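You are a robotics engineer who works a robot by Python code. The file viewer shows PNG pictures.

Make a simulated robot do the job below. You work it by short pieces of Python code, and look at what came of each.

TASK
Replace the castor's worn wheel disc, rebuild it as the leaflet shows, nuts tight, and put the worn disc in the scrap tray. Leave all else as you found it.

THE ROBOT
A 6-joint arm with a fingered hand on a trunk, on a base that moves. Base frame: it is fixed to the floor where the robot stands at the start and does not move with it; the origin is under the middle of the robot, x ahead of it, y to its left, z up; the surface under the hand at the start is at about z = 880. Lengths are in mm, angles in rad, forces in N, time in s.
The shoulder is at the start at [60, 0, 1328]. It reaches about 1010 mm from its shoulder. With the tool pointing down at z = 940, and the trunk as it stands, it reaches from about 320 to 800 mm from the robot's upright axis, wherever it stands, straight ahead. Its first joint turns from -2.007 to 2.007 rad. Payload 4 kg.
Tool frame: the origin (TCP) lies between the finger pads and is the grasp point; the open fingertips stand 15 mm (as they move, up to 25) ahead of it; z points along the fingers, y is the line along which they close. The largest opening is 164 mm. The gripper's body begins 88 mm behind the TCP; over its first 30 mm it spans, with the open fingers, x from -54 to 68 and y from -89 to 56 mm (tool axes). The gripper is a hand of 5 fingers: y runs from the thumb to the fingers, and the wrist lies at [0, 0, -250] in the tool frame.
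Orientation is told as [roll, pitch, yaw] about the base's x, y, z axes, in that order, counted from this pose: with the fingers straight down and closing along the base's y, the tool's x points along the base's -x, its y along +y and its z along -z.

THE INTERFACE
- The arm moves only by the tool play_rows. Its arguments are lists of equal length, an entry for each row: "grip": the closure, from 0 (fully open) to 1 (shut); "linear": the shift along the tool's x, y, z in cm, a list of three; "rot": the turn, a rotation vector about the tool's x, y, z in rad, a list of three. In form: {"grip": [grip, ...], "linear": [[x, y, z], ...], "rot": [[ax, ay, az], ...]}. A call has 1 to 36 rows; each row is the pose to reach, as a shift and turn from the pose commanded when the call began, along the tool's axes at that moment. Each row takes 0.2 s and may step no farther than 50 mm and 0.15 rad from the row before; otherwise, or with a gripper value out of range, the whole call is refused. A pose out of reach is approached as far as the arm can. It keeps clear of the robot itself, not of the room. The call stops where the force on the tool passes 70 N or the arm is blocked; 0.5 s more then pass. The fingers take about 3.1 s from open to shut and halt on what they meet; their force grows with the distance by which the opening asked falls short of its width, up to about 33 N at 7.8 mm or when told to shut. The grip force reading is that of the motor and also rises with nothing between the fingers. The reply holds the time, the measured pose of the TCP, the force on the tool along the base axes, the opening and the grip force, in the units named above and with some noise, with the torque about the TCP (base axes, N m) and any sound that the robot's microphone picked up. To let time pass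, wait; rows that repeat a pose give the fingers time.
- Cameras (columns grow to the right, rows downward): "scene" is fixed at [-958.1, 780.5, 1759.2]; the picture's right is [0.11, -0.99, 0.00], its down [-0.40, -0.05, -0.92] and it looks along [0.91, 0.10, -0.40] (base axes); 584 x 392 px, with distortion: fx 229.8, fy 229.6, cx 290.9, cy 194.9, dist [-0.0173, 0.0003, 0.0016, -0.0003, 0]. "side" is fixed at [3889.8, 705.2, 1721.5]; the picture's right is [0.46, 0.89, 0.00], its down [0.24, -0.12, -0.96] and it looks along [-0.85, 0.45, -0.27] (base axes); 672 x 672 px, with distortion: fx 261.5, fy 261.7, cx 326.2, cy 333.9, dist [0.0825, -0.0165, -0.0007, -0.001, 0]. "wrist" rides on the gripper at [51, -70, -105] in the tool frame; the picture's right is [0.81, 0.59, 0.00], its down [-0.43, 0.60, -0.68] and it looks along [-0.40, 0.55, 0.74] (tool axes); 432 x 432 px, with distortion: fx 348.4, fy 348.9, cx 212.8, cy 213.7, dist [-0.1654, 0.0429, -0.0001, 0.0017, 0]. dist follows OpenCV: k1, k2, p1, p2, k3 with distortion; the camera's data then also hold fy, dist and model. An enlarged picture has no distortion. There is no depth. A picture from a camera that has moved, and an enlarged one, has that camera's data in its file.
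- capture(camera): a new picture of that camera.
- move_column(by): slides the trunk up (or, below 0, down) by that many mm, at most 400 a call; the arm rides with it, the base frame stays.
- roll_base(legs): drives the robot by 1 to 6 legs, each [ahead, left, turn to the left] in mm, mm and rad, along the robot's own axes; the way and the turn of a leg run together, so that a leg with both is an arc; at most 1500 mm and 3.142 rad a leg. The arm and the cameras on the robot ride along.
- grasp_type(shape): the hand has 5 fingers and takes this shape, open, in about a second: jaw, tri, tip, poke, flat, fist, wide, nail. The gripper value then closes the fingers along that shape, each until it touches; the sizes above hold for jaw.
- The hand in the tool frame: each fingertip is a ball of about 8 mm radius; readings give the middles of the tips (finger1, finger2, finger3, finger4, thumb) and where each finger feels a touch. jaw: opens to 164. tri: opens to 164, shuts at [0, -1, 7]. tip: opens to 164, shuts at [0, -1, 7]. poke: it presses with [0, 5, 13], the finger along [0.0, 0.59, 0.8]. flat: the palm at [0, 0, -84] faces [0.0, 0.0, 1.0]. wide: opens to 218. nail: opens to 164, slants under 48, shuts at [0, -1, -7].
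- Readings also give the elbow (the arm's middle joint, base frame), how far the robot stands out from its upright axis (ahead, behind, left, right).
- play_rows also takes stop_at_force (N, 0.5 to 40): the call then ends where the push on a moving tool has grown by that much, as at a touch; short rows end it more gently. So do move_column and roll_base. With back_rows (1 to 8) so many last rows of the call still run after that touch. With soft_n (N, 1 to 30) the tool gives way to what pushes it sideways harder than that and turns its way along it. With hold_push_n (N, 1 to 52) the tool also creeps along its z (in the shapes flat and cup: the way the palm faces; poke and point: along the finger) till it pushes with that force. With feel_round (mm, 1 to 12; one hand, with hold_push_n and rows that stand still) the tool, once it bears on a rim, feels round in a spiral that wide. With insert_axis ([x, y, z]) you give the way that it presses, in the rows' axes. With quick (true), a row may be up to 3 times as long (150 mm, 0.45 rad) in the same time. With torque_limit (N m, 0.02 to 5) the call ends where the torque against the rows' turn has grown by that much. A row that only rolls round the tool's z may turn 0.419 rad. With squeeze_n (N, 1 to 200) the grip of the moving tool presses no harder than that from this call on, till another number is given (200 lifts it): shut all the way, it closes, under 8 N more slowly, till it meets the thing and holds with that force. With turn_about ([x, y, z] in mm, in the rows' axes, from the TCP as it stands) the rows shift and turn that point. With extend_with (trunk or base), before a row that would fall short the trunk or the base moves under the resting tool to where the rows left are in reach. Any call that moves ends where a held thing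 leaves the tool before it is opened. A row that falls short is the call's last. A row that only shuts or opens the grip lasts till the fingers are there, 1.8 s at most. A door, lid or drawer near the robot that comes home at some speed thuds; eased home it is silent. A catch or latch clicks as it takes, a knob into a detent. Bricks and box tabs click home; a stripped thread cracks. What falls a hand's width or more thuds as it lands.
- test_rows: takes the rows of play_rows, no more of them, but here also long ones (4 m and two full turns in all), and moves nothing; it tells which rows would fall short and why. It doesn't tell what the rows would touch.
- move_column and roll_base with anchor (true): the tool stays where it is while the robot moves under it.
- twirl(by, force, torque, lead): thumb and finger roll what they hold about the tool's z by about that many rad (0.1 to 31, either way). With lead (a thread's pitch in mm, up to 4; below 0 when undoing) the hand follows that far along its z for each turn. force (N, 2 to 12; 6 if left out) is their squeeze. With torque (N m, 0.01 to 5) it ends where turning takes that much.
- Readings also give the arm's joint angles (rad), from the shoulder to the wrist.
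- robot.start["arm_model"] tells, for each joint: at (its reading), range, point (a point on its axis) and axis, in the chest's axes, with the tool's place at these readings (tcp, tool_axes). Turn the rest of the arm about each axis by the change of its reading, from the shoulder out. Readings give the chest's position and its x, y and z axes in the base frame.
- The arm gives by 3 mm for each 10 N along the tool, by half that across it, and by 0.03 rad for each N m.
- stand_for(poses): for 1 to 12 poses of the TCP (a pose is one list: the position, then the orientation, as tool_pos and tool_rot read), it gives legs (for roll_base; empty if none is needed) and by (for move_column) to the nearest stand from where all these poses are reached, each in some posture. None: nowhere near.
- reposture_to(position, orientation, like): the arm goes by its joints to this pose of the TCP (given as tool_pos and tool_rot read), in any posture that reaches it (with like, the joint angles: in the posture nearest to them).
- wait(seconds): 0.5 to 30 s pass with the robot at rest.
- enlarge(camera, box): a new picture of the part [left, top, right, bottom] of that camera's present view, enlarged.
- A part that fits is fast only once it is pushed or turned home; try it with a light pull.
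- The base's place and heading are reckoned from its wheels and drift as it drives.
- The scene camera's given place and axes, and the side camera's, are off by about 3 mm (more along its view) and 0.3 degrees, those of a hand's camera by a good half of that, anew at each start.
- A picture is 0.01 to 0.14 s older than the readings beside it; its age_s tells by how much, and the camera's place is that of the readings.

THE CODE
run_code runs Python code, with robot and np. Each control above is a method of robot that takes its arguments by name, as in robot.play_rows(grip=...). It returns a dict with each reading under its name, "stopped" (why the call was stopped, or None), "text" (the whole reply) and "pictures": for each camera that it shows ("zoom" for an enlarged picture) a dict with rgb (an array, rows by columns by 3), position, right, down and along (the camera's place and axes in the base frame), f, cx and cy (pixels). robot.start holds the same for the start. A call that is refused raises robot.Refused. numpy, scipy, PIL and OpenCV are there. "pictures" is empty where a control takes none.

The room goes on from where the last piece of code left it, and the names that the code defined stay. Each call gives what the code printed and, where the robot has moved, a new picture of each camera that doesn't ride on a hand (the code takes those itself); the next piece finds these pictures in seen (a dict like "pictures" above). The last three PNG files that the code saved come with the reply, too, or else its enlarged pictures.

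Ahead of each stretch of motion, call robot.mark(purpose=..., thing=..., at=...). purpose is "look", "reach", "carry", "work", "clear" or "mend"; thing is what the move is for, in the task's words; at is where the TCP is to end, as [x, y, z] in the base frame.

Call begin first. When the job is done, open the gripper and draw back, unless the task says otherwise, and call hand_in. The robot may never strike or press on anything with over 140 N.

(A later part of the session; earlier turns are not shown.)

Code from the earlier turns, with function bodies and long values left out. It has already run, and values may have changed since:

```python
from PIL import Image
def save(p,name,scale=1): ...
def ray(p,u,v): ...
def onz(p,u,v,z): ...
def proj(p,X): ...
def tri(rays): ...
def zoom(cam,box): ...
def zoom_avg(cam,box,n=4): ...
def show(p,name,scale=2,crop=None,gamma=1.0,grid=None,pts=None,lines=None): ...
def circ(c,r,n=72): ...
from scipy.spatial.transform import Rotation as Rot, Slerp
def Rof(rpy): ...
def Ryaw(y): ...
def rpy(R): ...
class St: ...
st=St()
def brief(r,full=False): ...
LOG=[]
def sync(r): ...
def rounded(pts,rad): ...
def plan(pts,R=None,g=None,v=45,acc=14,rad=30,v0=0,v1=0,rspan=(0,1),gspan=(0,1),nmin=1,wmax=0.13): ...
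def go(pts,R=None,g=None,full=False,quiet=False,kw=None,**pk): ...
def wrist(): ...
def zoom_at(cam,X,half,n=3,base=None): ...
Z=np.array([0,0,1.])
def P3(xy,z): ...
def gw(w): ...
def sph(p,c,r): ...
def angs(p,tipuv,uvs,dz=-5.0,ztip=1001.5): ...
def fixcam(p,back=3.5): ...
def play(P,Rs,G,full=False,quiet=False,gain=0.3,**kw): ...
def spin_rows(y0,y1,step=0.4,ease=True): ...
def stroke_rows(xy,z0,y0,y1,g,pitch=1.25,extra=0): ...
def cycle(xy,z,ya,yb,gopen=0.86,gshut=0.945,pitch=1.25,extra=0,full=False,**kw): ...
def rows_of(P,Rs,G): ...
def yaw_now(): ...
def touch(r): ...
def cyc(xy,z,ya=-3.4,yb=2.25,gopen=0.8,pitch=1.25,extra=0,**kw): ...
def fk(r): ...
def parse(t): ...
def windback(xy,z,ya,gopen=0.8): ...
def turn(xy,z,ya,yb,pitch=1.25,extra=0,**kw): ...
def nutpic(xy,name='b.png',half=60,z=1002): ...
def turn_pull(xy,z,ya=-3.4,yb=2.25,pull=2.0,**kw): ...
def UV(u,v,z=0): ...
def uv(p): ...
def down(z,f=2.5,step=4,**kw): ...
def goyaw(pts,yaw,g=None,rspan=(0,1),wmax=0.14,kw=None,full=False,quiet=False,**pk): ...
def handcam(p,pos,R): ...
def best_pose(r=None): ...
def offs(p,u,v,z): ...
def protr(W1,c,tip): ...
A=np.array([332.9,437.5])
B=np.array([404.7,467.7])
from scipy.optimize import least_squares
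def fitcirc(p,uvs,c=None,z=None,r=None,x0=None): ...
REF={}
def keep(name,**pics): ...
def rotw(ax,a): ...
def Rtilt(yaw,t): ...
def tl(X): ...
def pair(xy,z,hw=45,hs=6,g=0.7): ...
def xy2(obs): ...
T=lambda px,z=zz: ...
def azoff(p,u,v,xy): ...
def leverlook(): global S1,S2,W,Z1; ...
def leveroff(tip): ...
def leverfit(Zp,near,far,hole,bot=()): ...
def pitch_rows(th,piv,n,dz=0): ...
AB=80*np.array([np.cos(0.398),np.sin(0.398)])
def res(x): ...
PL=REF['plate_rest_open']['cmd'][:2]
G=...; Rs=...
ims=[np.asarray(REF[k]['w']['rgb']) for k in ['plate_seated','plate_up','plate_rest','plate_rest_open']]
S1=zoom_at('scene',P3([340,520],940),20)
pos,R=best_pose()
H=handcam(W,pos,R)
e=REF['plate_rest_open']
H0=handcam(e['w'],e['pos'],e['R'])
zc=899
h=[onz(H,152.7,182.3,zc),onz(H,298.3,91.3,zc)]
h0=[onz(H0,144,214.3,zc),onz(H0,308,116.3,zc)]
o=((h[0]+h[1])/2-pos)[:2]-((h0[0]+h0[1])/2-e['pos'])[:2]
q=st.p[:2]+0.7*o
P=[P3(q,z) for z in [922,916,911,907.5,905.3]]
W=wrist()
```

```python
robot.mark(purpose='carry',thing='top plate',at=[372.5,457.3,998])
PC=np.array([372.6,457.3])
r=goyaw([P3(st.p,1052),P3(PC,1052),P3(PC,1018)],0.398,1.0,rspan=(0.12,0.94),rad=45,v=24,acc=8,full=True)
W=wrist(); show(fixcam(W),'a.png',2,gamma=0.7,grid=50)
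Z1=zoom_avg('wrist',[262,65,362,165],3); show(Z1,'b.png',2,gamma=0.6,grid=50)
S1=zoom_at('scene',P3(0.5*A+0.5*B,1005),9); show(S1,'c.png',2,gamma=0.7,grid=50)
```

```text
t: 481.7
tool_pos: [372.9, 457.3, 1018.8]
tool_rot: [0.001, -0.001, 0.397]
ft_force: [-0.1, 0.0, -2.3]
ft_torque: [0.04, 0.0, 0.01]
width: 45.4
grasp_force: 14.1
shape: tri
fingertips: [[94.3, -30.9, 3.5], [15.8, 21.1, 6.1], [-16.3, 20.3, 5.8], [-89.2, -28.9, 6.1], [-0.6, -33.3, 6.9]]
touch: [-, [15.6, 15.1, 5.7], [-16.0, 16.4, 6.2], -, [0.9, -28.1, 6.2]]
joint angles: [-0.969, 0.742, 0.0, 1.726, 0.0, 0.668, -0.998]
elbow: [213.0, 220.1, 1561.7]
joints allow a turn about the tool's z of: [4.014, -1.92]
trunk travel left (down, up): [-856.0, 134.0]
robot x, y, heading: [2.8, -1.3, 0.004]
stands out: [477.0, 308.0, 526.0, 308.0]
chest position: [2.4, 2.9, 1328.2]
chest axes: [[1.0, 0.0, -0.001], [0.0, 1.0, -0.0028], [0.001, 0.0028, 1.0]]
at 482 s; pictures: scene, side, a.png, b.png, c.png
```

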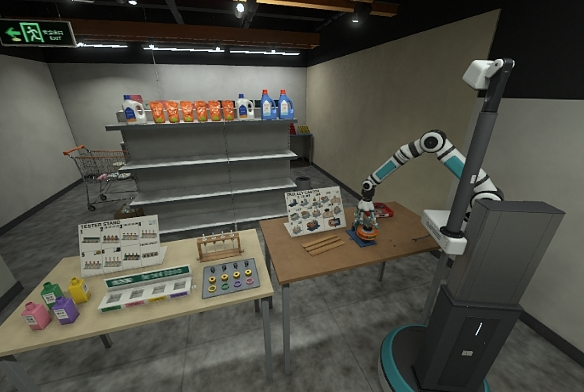

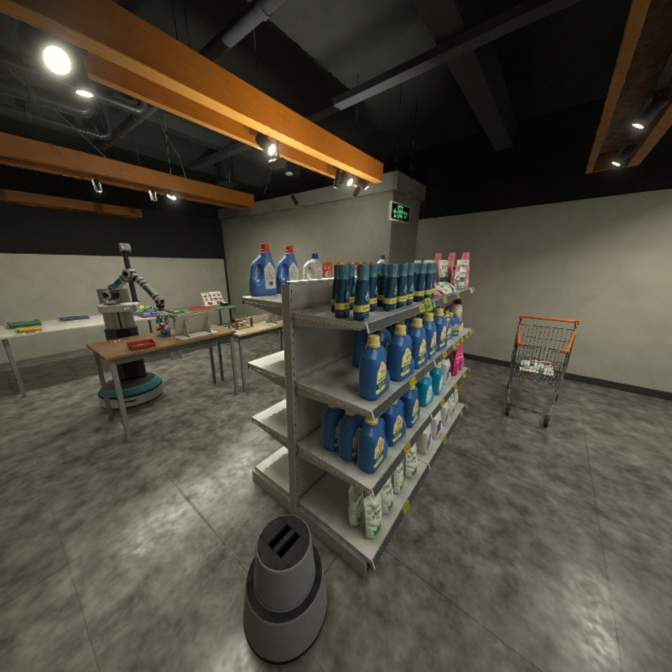

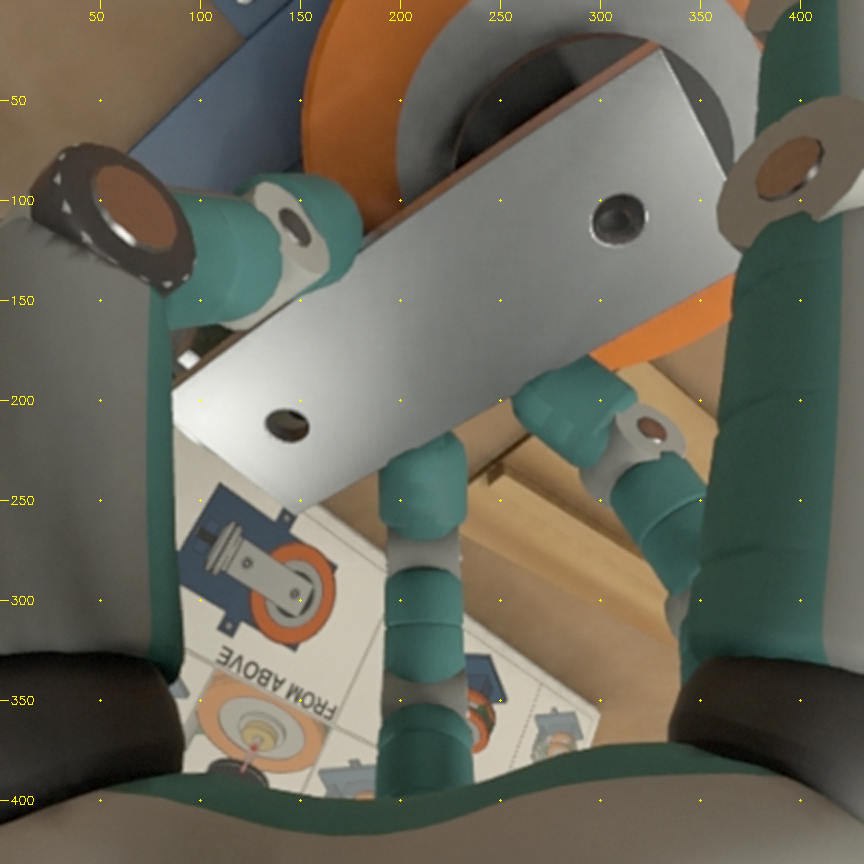

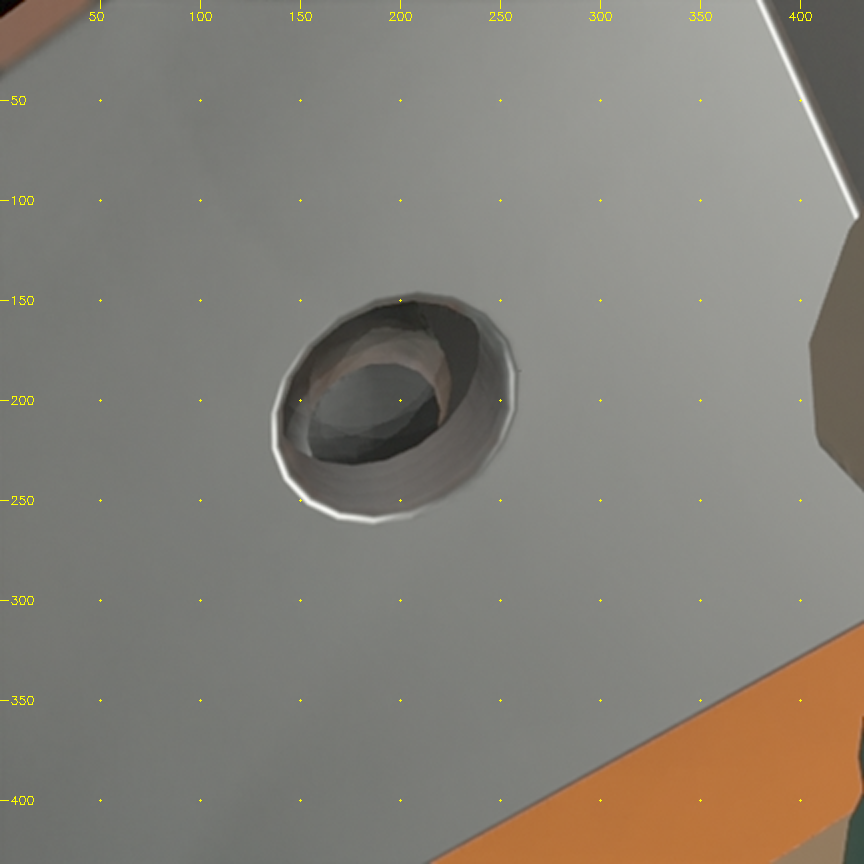

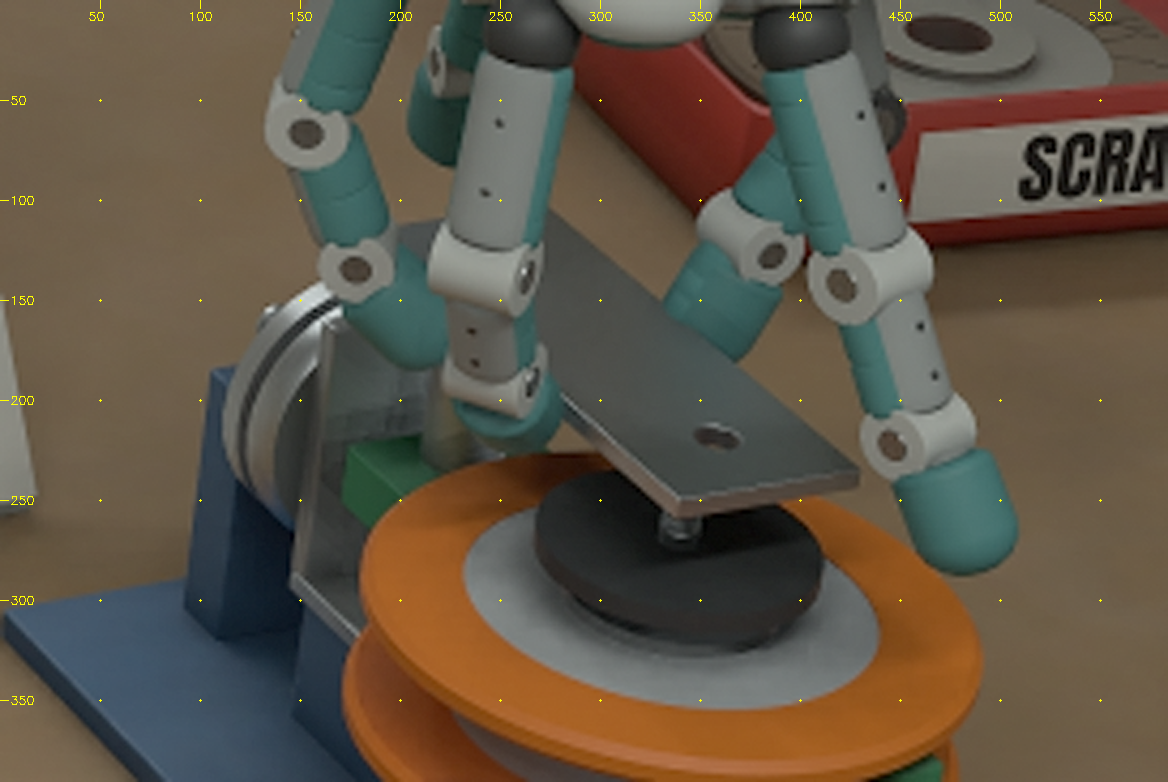

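```python
Z2=zoom_avg('wrist',[80,150,200,270],3); show(Z2,'a.png',2,gamma=0.6,grid=50)
pos,R=best_pose(); H1=handcam(Z1,pos,R); H=handcam(W,pos,R)
hole=[(139,215),(143,191),(159,168),(183,153),(209,149),(234,155),(250,171),(255,193),(251,216),(236,239),(213,253),(187,258),(163,252),(146,237)]
for zc in [pos[2]-4.5,pos[2]-5.5,pos[2]-6.5]:
    cA=fitcirc(H1,hole,z=zc); hB=onz(H,143.7,212.5,zc); print(zc,cA,hB.round(1),np.linalg.norm(hB[:2]-cA[0]).round(2),np.arctan2(*(hB[:2]-cA[0])[::-1]).round(4))
tA=fitcirc(H1,[(154,214),(158,200),(171,187),(190,181.5),(208,186),(218,197),(220,210),(156,228)],z=1004.3); print('tipA',tA)
e1,n=azoff(S1,339.8,265,A); e2,_=azoff(S1,358.5,218.5,A); print('scene stud-hole',e1-e2,n)
S2=zoom_at('side',P3(0.5*A+0.5*B,1005),6); show(S2,'c.png',5,gamma=0.6,grid=10,crop=[240,270,420,400])
```

```text
1014.183205373454 (array([332.92, 431.59]), 1014.18, 4.97, 0.14) [ 406.4  464.1 1014.2] 80.33 0.4171
1013.183205373454 (array([332.73, 432.13]), 1013.18, 5.01, 0.15) [ 406.8  465.  1013.2] 81.05 0.4171
1012.183205373454 (array([332.55, 432.67]), 1012.18, 5.06, 0.15) [ 407.3  465.8 1012.2] 81.77 0.4171
tipA (array([332.1 , 437.44]), 1004.3, 3.06, 0.07)
scene stud-hole 4.433102775758291 [0.25551778 0.96680436]
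at 482 s; pictures: a.png, c.png
```

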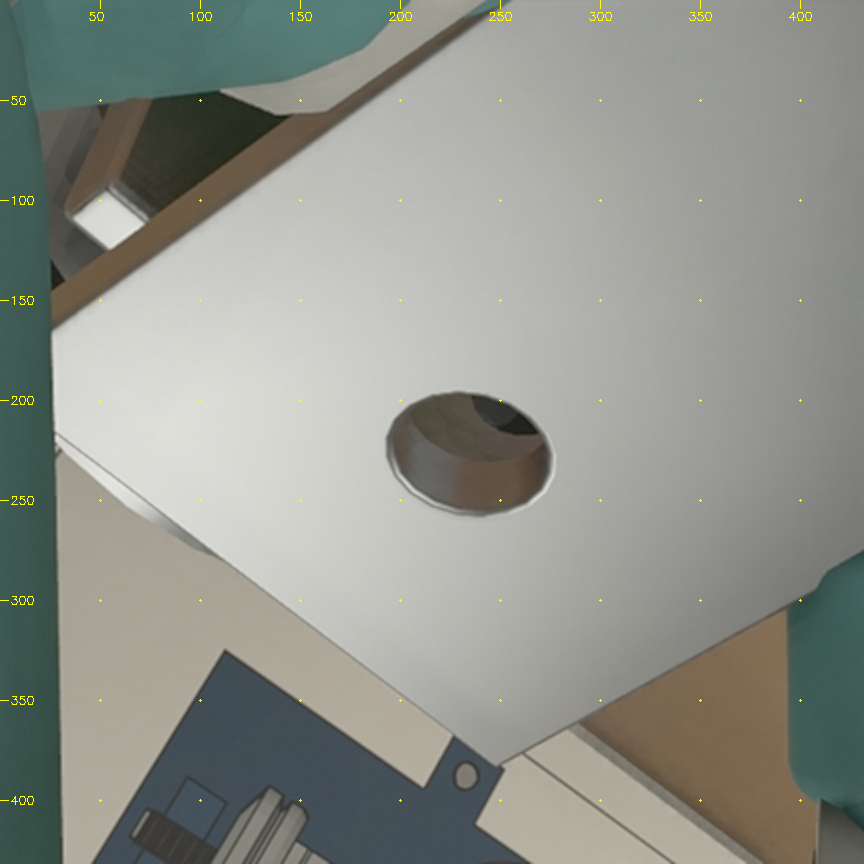

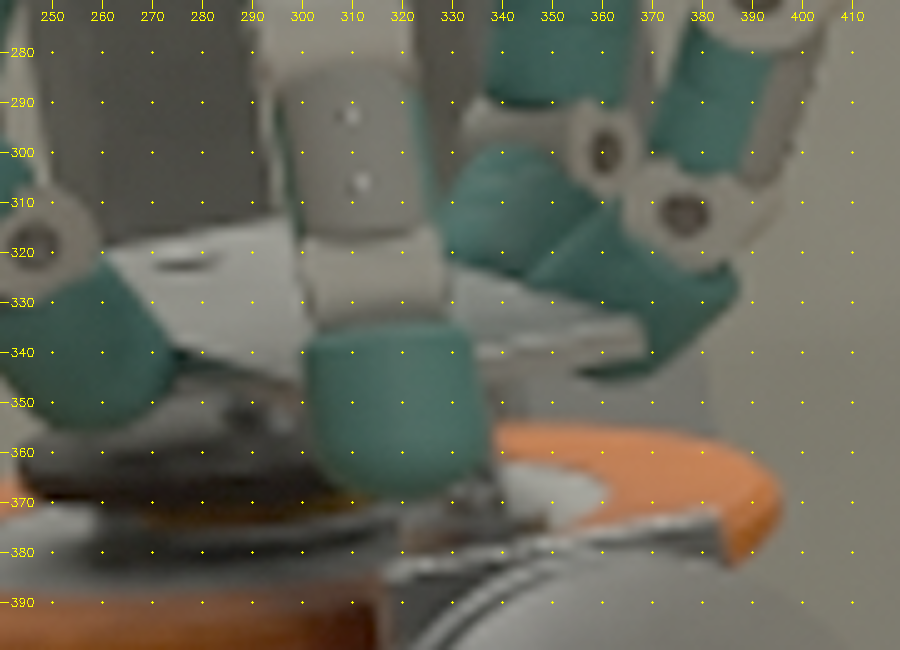

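```python
e=REF['plate_rest_open']
show(e['w'],'a.png',4,crop=[70,10,400,280],gamma=0.8,grid=25)
Wv=[wrist() for _ in range(4)]; W=dict(Wv[0]); W['rgb']=np.mean([np.asarray(w['rgb'],float) for w in Wv],0)
show(W,'b.png',4,crop=[70,10,400,280],gamma=0.8,grid=25)
```

```text
at 482 s; pictures: a.png, b.png
```

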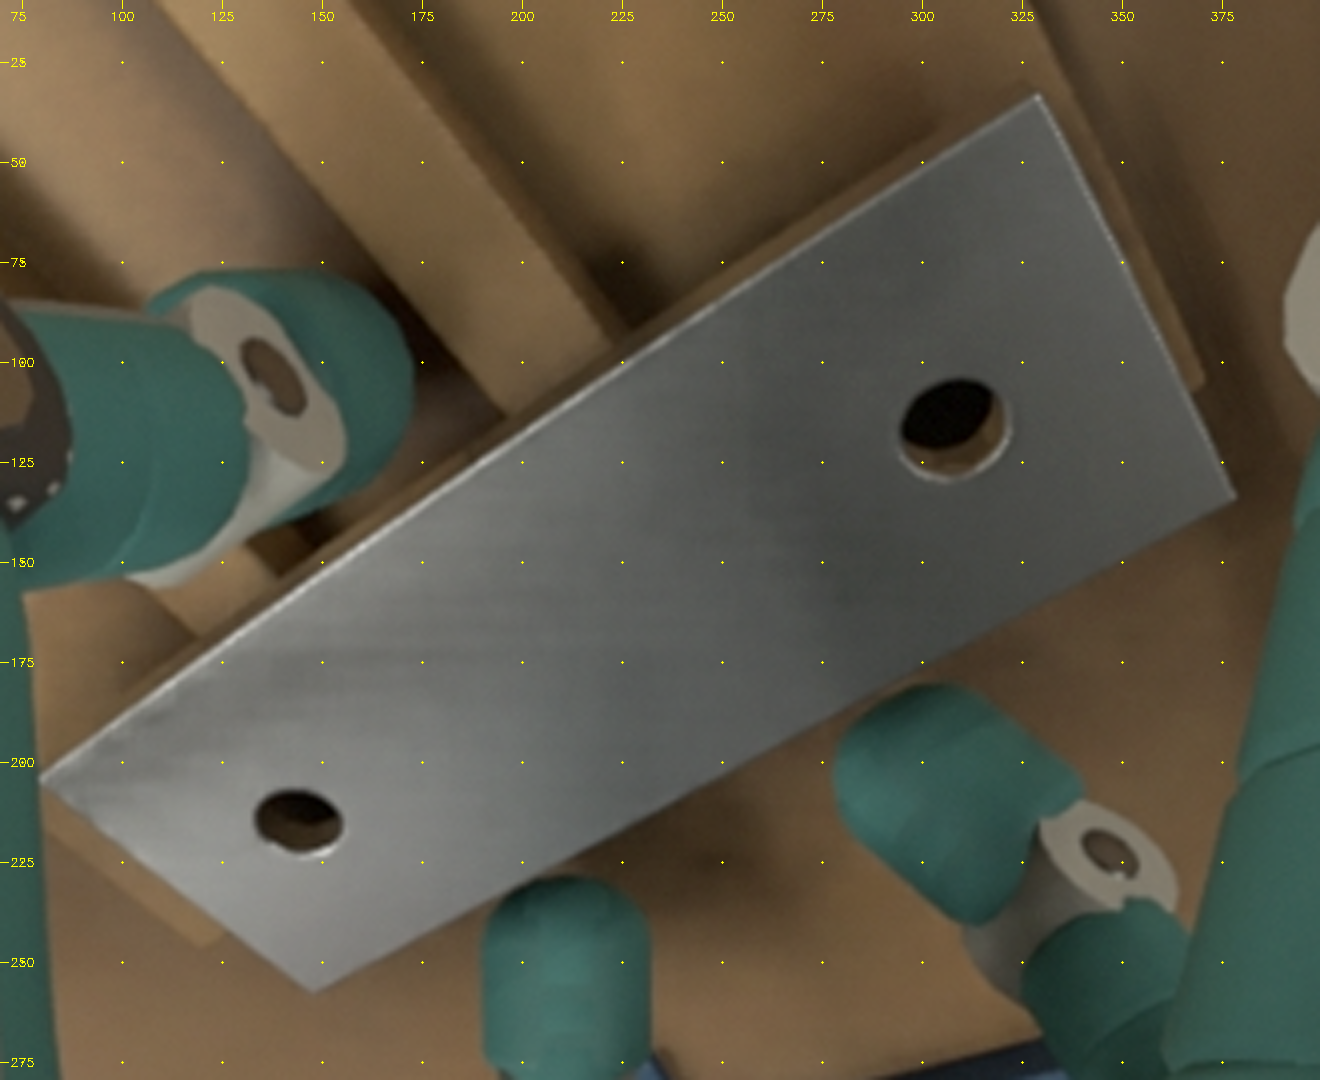

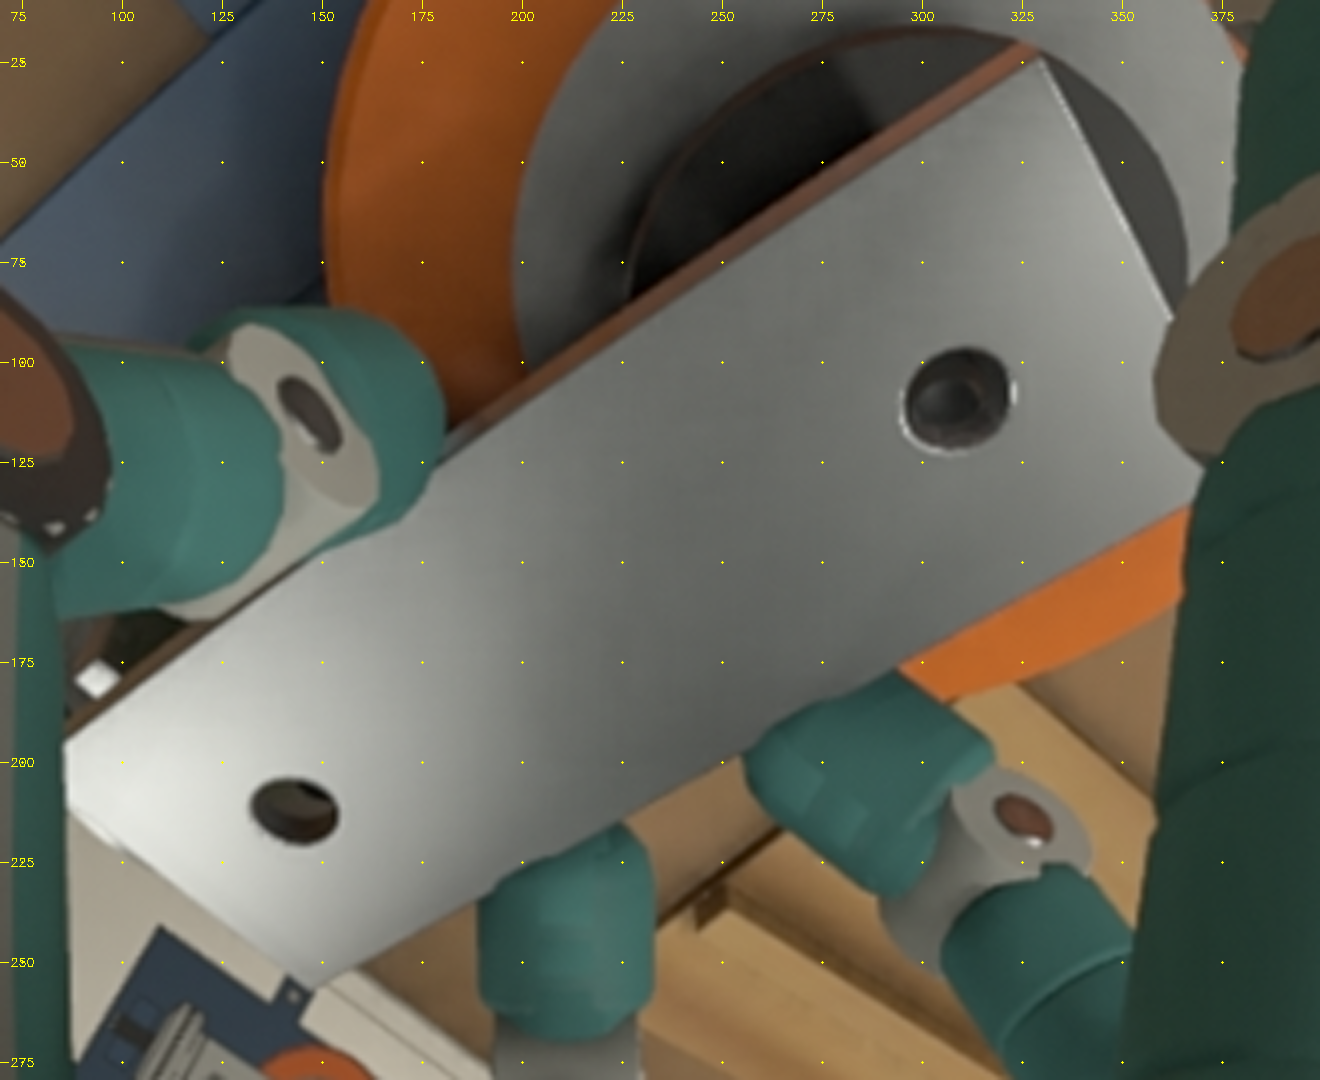

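```python
c4=lambda x,y:((x+0.5)/4-0.5+70,(y+0.5)/4-0.5+10)
e=REF['plate_rest_open']; H0=handcam(e['w'],e['pos'],e['R'])
zc=899.3
m={k:onz(H0,*c4(*v),zc) for k,v in dict(hA=(955,430),hB=(298.5,822),c1=(1038,94),c2=(1236,497),c3=(313,993),c4=(40,780)).items()}
ex=m['hB']-m['hA']; print(np.linalg.norm(ex)); ex/=np.linalg.norm(ex); ey=np.cross(Z,ex)
M={k:np.array([(v-m['hA'])@ex,(v-m['hA'])@ey,0]) for k,v in m.items()}; print({k:v.round(1) for k,v in M.items()})
def platefit(W,ptsd,edges):
    pos,R=best_pose(); H=handcam(W,pos,R)
    def res(x):
        Rl=Rot.from_euler('ZYX',x[3:]).as_matrix(); out=[]
        def hit(px):
            o,d=ray(H,*px); o=Rl.T@(o-x[:3]); d=Rl.T@d; return o-d*o[2]/d[2]
        for k,px in ptsd.items(): out+=list((hit(px)-M[k])[:2])
        for (a,b),px in edges:
            t=M[b]-M[a]; n=np.array([-t[1],t[0],0])/np.linalg.norm(t); out.append((hit(px)-M[a])@n)
        return out
    s=least_squares(res,[333,433,pos[2]-5,0.4,0,0]); x=s.x; Rl=Rot.from_euler('ZYX',x[3:]).as_matrix()
    return x[:3],x[:3]+Rl@M['hB'],x[3:],np.abs(s.fun).max()
hA,hB,ang,err=platefit(W,dict(hA=c4(959,399.5),hB=c4(294.5,811.5),c1=c4(1041,56),c3=c4(311,987)),[(('c1','c4'),c4(64,743)),(('c1','c4'),c4(450,458)),(('c1','c2'),c4(1172,317)),(('c2','c3'),c4(1190,504)),(('c2','c3'),c4(900,666)),(('c2','c3'),c4(480,894)),(('c3','c4'),c4(70,810))])
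print(hA,hB,ang,err); print('offA',tA[0]-hA[:2],'offB',tA[0]+AB-hB[:2])
```

```text
80.31444487555586
{'hA': array([0., 0., 0.]), 'hB': array([80.3,  0. ,  0. ]), 'c1': array([-19. , -22.4,   0. ]), 'c2': array([-19.2,  21.7,   0. ]), 'c3': array([99.5, 22.3,  0. ]), 'c4': array([ 99.3, -21.8,   0. ])}
[ 333.13391723  431.21842623 1015.11770798] [ 406.618261    463.62889751 1014.96728531] [ 0.41538852  0.00187292 -0.00718203] 0.48056732615364695
offA [-1.03391723  6.22157377] offB [-0.77122195  4.8171379 ]
at 482 s; pictures: none, as the robot has not moved
```

```python
q=st.p[:2]+np.array([-0.6,3.8])
r=play([P3(0.5*(q+st.p[:2]),1017.3),P3(q,1016.3),P3(q,1015.5)],[Ryaw(0.389),Ryaw(0.381),Ryaw(0.381)],[1.0]*3,stop_at_force=2.5)
Z1=zoom_avg('wrist',[262,65,362,165],3); show(Z1,'a.png',2,gamma=0.6,grid=50)
Z2=zoom_avg('wrist',[103,172,183,252],3); show(Z2,'b.png',2,gamma=0.6,grid=50)
S1=zoom_at('scene',P3(0.5*A+0.5*B,1005),9); show(S1,'c.png',2,gamma=0.7,grid=50)
```

```text
t 482.5 pos [373.3, 462.9, 1016.3] rot [-0.002, 0.0, 0.382] F [-0.1, 0.3, -2.8] T [0.04, 0.01, -0.03] w 45.4 gf 14.0 stop None
at 483 s; pictures: scene, side, a.png, b.png, c.png
```

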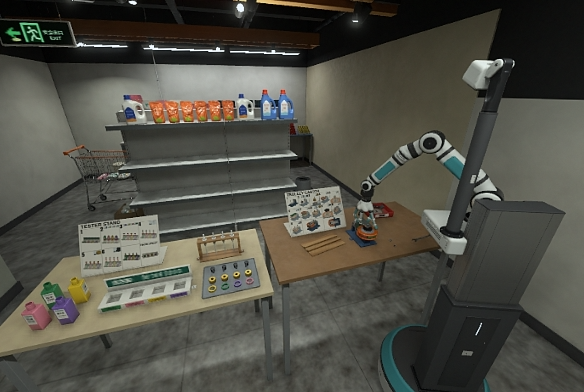

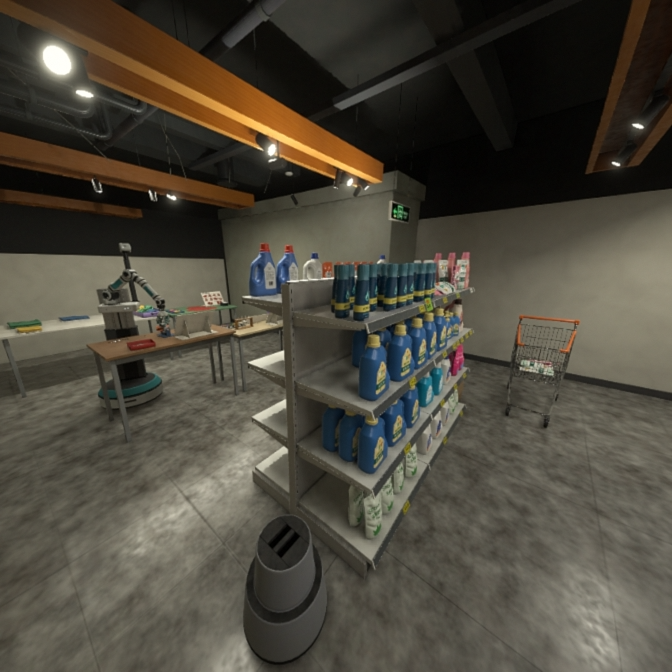

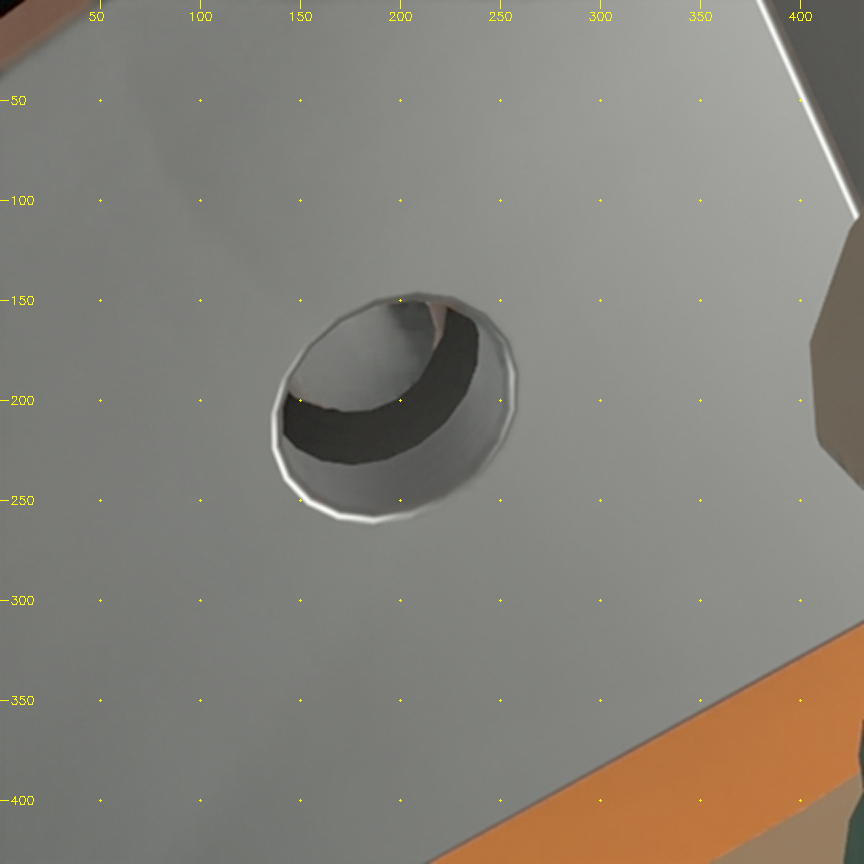

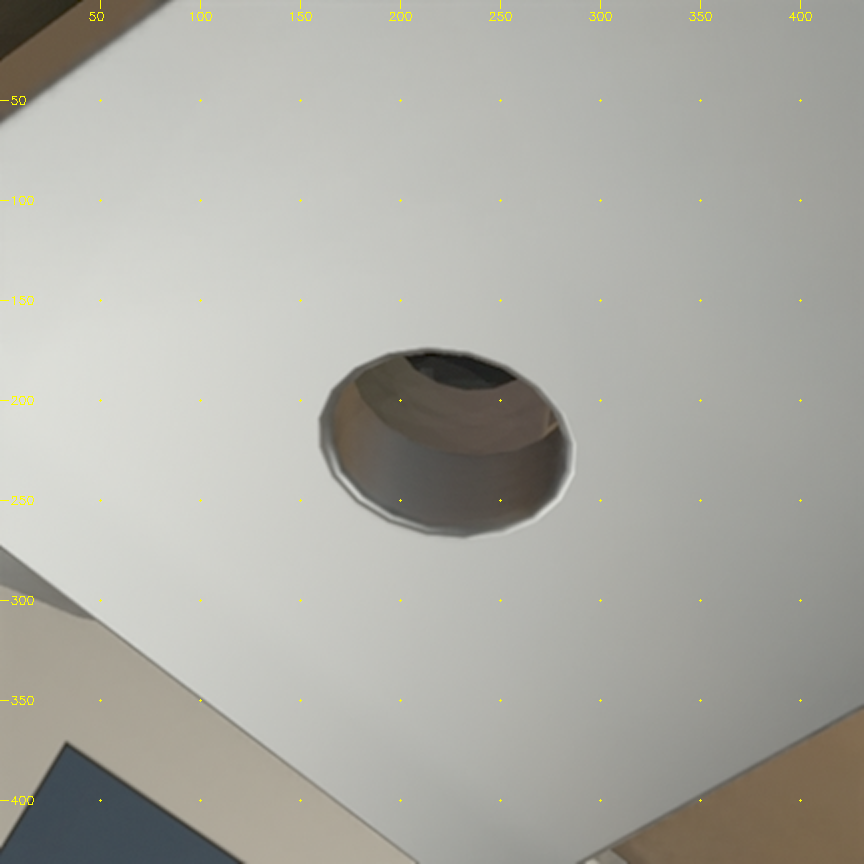

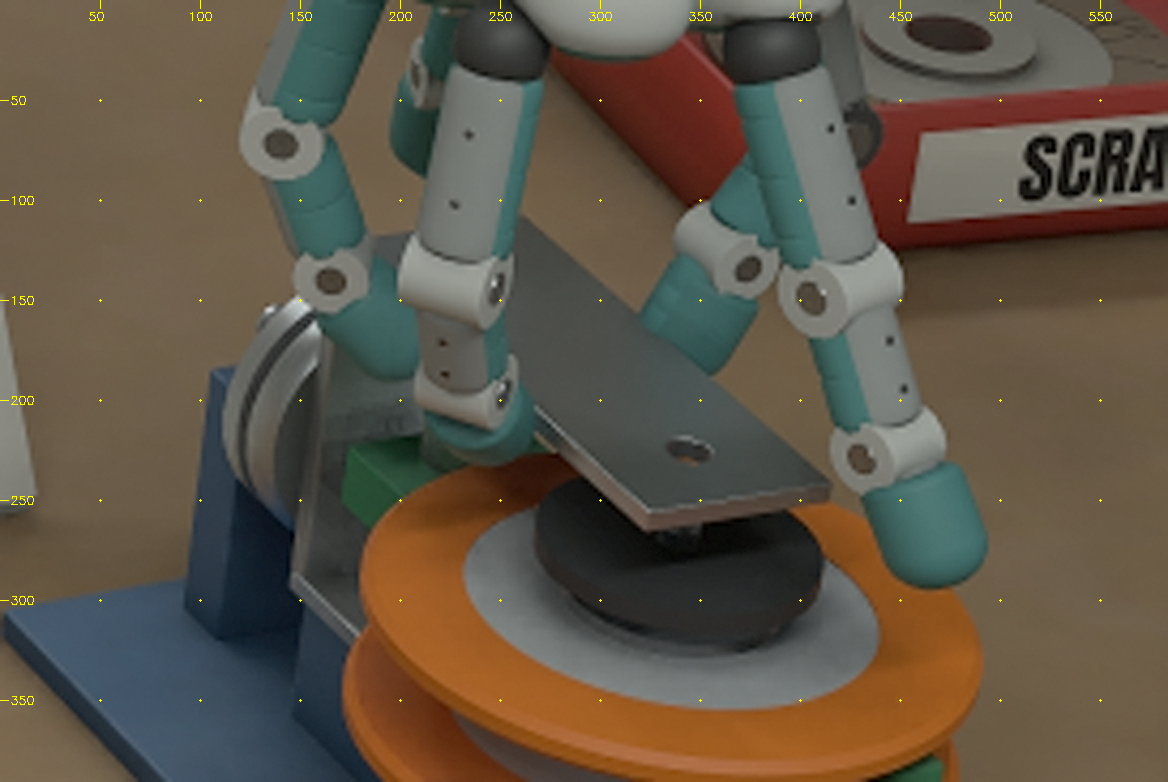

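```python
pos,R=best_pose(); H1=handcam(Z1,pos,R); H2=handcam(Z2,pos,R)
ztop=pos[2]-3.9
cA=fitcirc(H1,hole,z=ztop); cB=fitcirc(H2,[(163,213),(169,195),(187,181),(215,176),(250,183),(274,202),(284,227),(278,247),(258,261),(230,265),(195,258),(172,238)],z=ztop)
print(cA,cB,np.linalg.norm(cA[0]-cB[0]))
for zt in [1004.3,1005.5,1006.5]:
    tA=fitcirc(H1,[(152,196),(161,203),(175,206),(193,202),(208,191),(217,175),(216,160)],z=zt,r=3.05)
    tB=fitcirc(H2,[(203,178),(208,186),(222,192),(238,194.5),(257,190)],z=zt,r=3.05)
    print(zt,tA[0]-cA[0],tB[0]-cB[0],tA[3],tB[3],np.linalg.norm(tA[0]-tB[0]))
e1,n=azoff(S1,339.8,265,A); e2,_=azoff(S1,344.3,225,A); print('scene stud-hole',e1-e2,n)
```

```text
(array([332.59, 436.95]), 1012.05, 4.94, 0.14) (array([406.2 , 468.52]), 1012.05, 5.0, 0.1) 80.0943006711464
1004.3 [-0.23  0.91] [0.66 0.72] 0.08 0.12 80.83906481398705
1005.5 [-0.02  0.26] [ 0.08 -0.24] 0.07 0.12 79.99068070719237
1006.5 [ 0.15 -0.29] [-0.39 -1.04] 0.06 0.12 79.30382903744307
scene stud-hole -0.6752835628077198 [0.25551778 0.96680436]
at 483 s; pictures: none, as the robot has not moved
```

```python
q=st.p[:2]+np.array([0.0,-0.2])
P=[P3(q,z) for z in [1014,1012.5,1011,1009,1006,1003,1000,997.5,995.5,994]]
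r=play(P,[st.R]*len(P),[1.0]*len(P),stop_at_force=4,full=True)
W=wrist(); show(W,'a.png',2,gamma=0.7,grid=50)
show(REF['plate_seated']['w'],'b.png',2,gamma=0.7,grid=50)
S1=zoom_at('scene',P3(0.5*A+0.5*B,995),9); show(S1,'c.png',2,gamma=0.7,grid=50)
```

```text
t: 485.3
tool_pos: [372.5, 460.8, 997.6]
tool_rot: [-0.003, 0.0, 0.382]
ft_force: [0.4, -0.3, -1.2]
ft_torque: [-0.01, 0.0, 0.03]
width: 45.4
grasp_force: 13.7
shape: tri
fingertips: [[94.3, -30.9, 3.5], [15.8, 21.1, 6.1], [-16.9, 20.2, 4.9], [-89.2, -28.9, 6.1], [-0.6, -33.3, 6.9]]
touch: [-, [15.6, 14.2, 5.9], [-17.1, 16.5, 5.9], -, [0.1, -28.0, 5.5]]
joint angles: [-0.974, 0.791, 0.0, 1.703, 0.0, 0.646, -0.979]
elbow: [217.4, 231.1, 1550.0]
joints allow a turn about the tool's z of: [3.84, -1.92]
trunk travel left (down, up): [-856.0, 134.0]
robot x, y, heading: [2.8, -1.3, 0.004]
stands out: [476.0, 308.0, 530.0, 308.0]
chest position: [2.3, 2.8, 1328.2]
chest axes: [[1.0, 0.0, -0.0009], [0.0, 1.0, -0.0027], [0.0009, 0.0027, 1.0]]
stopped in row 10: the force on the tool changed by as much as was asked; the commanded pose now lies on the row's line, as far along as the tool got
at 485 s; pictures: scene, side, a.png, b.png, c.png
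```

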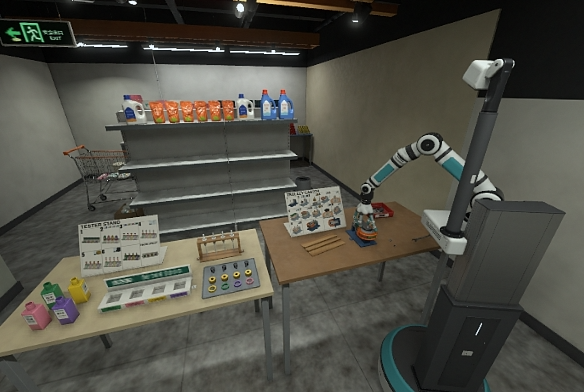

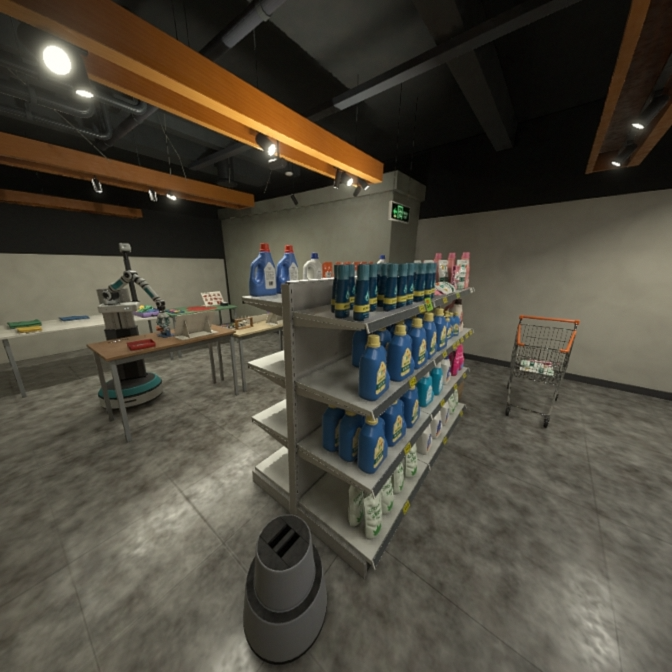

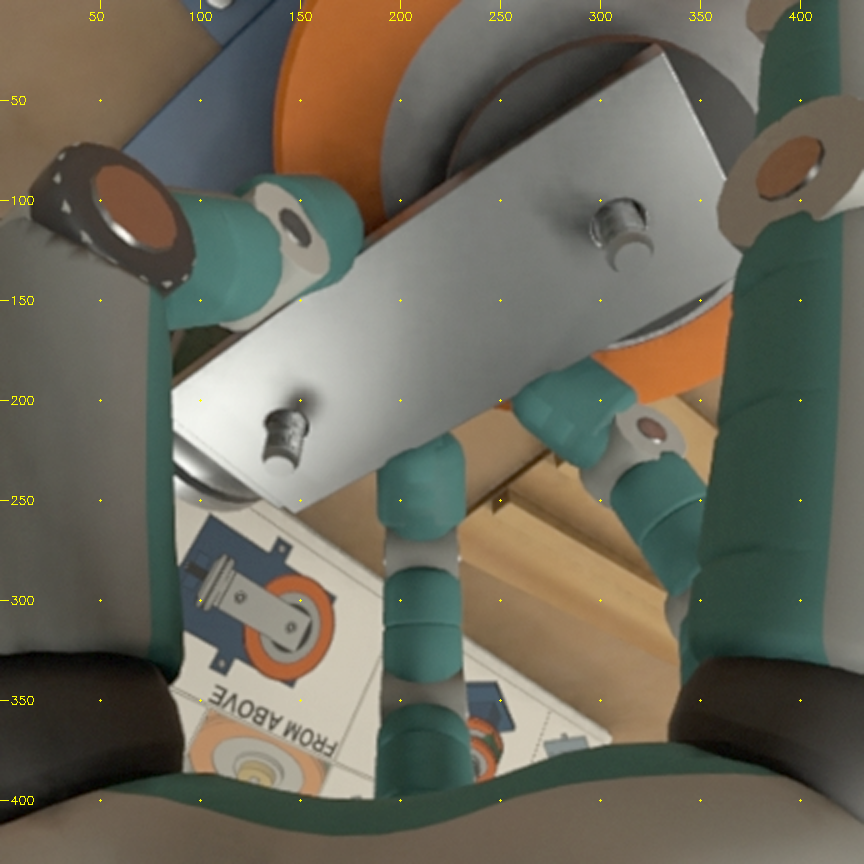

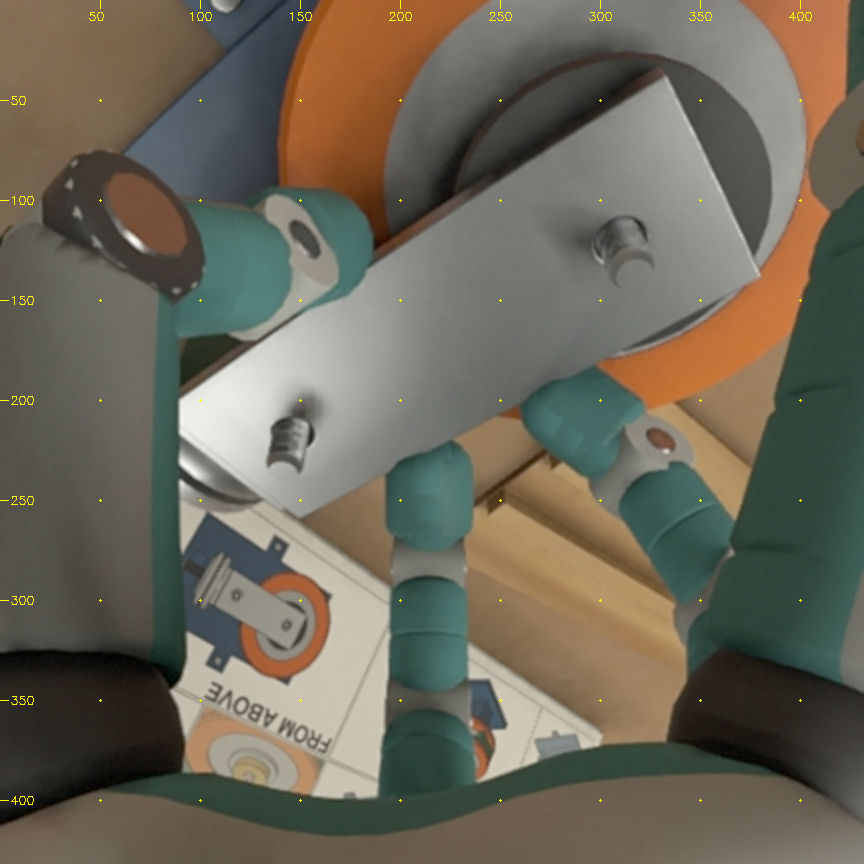

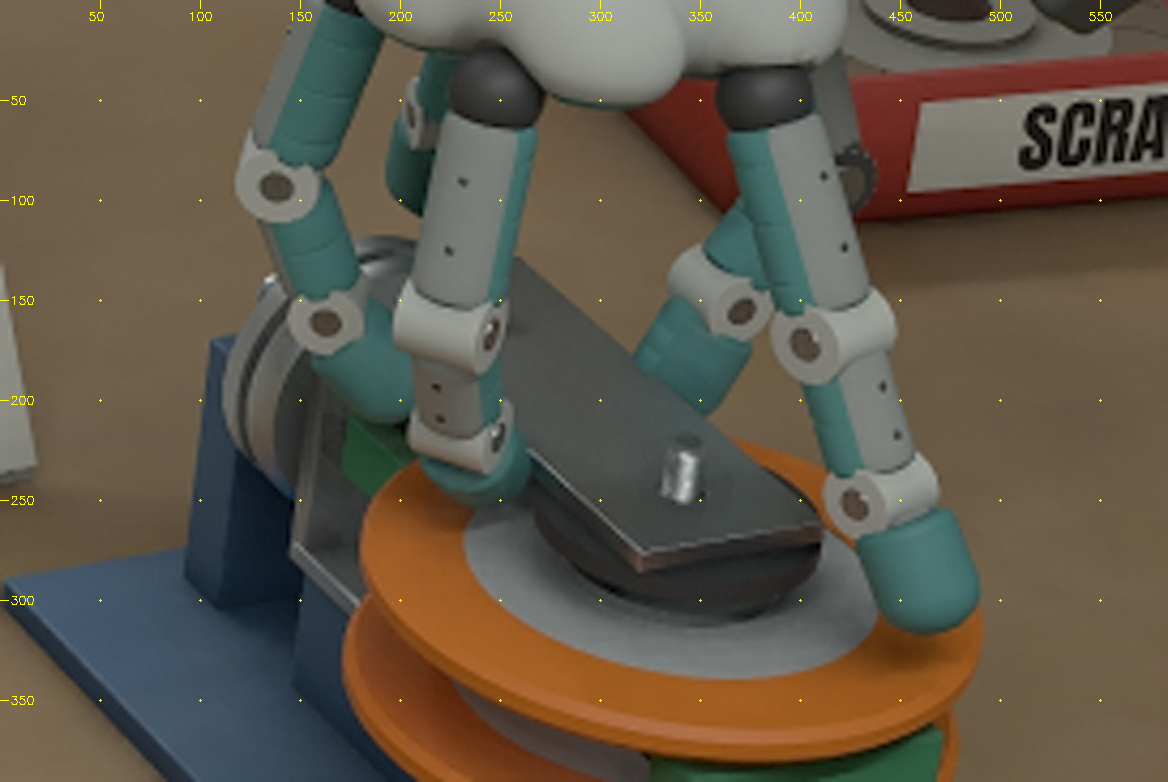

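```python
print(len(LOG))
for i,t in enumerate(LOG):
    L=t.split('\n'); d={l.split(':')[0]:l for l in L}
    if 'shape: nail' in t or 'shape: tip' in t:
        print(i,' | '.join(d.get(k,'') for k in ('t','tool_pos','tool_rot','ft_force','ft_torque','width','grasp_force','shape','fingertips','touch')), '||', [l for l in L if ':' not in l[:45] or 'stop' in l or 'roll' in l])
p=zoom_at('scene',UV(700,560,935),16); show(p,'a.png',2,gamma=0.7)
```

```text
163
0 t: 4.5 | tool_pos: [365.3, 330.8, 1096.4] | tool_rot: [0.004, -0.005, 0.297] | ft_force: [-0.3, 1.0, -0.1] | ft_torque: [0.01, -0.01, 0.0] | width: 130.4 | grasp_force: 0.1 | shape: nail | fingertips: [[113.3, -36.0, -10.9], [42.7, 60.5, 7.1], [-42.8, 59.4, 6.6], [-112.2, -35.7, -10.7], [0.3, -73.4, 5.2]] |  || []
1 t: 7.0 | tool_pos: [332.7, 440.6, 1026.2] | tool_rot: [-0.002, 0.002, 0.396] | ft_force: [0.0, -0.2, -0.4] | ft_torque: [0.01, -0.01, 0.0] | width: 30.5 | grasp_force: 0.1 | shape: nail | fingertips: [[113.3, -36.0, -10.9], [14.0, 18.8, -6.6], [-13.4, 19.2, -6.5], [-112.2, -35.7, -10.7], [0.1, -22.8, -7.6]] |  || []
2 t: 8.1 | tool_pos: [331.5, 440.2, 1000.1] | tool_rot: [-0.002, 0.002, 0.396] | ft_force: [0.3, -0.5, 0.2] | ft_torque: [0.01, 0.01, -0.02] | width: 18.6 | grasp_force: 0.1 | shape: nail | fingertips: [[110.9, -35.5, -9.2], [8.7, 14.2, -9.0], [-9.3, 12.5, -9.0], [-110.0, -35.6, -8.8], [0.1, -14.1, -8.9]] |  || []
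3 t: 9.5 | tool_pos: [333.0, 439.9, 994.4] | tool_rot: [0.0, 0.002, 0.396] | ft_force: [0.3, -0.1, 1.3] | ft_torque: [0.0, -0.01, 0.0] | width: 18.0 | grasp_force: 0.0 | shape: nail | fingertips: [[112.2, -35.6, -11.4], [10.6, 13.0, -7.6], [-9.8, 12.5, -7.8], [-112.7, -37.0, -11.6], [-0.5, -17.2, -7.1]] |  || ["stopped in row 5: the force on the tool changed by as much as was asked; the commanded pose now lies on the row's line, as far along as the tool got"]
4 t: 45.3 | tool_pos: [332.5, 440.8, 1006.6] | tool_rot: [0.007, 0.001, -1.203] | ft_force: [0.1, 0.0, -0.2] | ft_torque: [0.03, -0.02, 0.04] | width: 4.4 | grasp_force: 0.0 | shape: nail | fingertips: [[91.1, -30.5, 3.2], [7.5, 7.1, -6.9], [-7.1, 7.7, -6.2], [-98.1, -32.3, 0.9], [1.1, -10.8, -6.8]] |  || []
5 t: 48.2 | tool_pos: [333.9, 437.9, 998.4] | tool_rot: [0.001, 0.005, -0.421] | ft_force: [0.5, 0.1, 0.3] | ft_torque: [-0.04, 0.02, 0.0] | width: 20.9 | grasp_force: 0.0 | shape: nail | fingertips: [[112.3, -35.9, -11.6], [10.9, 15.2, -7.5], [-11.9, 14.7, -6.8], [-112.0, -36.7, -11.2], [-0.2, -19.0, -7.0]] |  || []
6 t: 49.5 | tool_pos: [333.6, 436.5, 996.1] | tool_rot: [0.001, 0.005, -0.421] | ft_force: [-0.4, 0.7, 0.4] | ft_torque: [-0.03, 0.01, 0.02] | width: 20.5 | grasp_force: 0.2 | shape: nail | fingertips: [[112.3, -35.9, -11.6], [10.9, 15.2, -7.5], [-10.4, 14.7, -6.9], [-112.0, -36.7, -11.2], [0.6, -18.3, -7.1]] | touch: [-, -, [-11.9, 15.4, 0.1], -, [-0.7, -17.8, 1.0]] || ["stopped in row 4: the force on the tool changed by as much as was asked; the commanded pose now lies on the row's line, as far along as the tool got"]
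7 t: 97.6 | tool_pos: [334.3, 437.9, 996.3] | tool_rot: [0.0, -0.002, -2.497] | ft_force: [-1.3, 0.5, 2.2] | ft_torque: [-0.01, 0.0, 0.0] | width: 8.2 | grasp_force: 5.8 | shape: nail | fingertips: [[100.2, -33.2, 0.1], [7.5, 9.6, -7.9], [-7.9, 11.2, -7.5], [-101.7, -32.4, -2.8], [-0.7, -13.3, -7.0]] | touch: [-, [3.9, 5.0, -5.5], [-3.9, 5.5, -5.0], -, [-0.4, -7.6, -6.0]] || []
8 t: 99.7 | tool_pos: [332.5, 437.8, 998.4] | tool_rot: [0.007, -0.003, 0.263] | ft_force: [-4.3, 1.3, 5.0] | ft_torque: [-0.01, -0.04, -0.03] | width: 8.1 | grasp_force: 8.1 | shape: nail | fingertips: [[95.1, -30.3, 2.8], [8.4, 9.4, -7.4], [-7.0, 10.5, -7.4], [-94.9, -31.1, 3.1], [-0.1, -11.9, -9.0]] | touch: [-, [3.6, 7.0, -2.9], [-4.3, 6.0, -3.0], -, [-0.5, -7.0, -2.0]] || []
9 t: 106.2 | tool_pos: [331.1, 437.5, 998.2] | tool_rot: [0.001, 0.002, 0.256] | ft_force: [-4.0, 0.0, 3.6] | ft_torque: [0.02, -0.02, -0.04] | width: 11.8 | grasp_force: 8.0 | shape: nail | fingertips: [[88.5, -28.3, 5.4], [8.0, 9.5, -8.7], [-6.9, 11.2, -8.6], [-88.9, -29.2, 5.0], [-0.1, -11.9, -9.0]] | touch: [-, [2.9, 6.0, -2.6], [-3.3, 5.9, -4.3], -, [-2.2, -7.2, -4.0]] || []
10 t: 109.3 | tool_pos: [333.9, 438.7, 1030.3] | tool_rot: [0.006, 0.004, 0.252] | ft_force: [0.5, 0.2, -0.3] | ft_torque: [0.03, 0.02, 0.02] | width: 52.8 | grasp_force: 0.0 | shape: nail | fingertips: [[113.1, -36.3, -10.5], [20.0, 29.3, -3.4], [-20.7, 28.8, -3.2], [-113.0, -36.3, -10.7], [-0.1, -35.9, -2.2]] |  || []
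at 485 s; pictures: a.png
```

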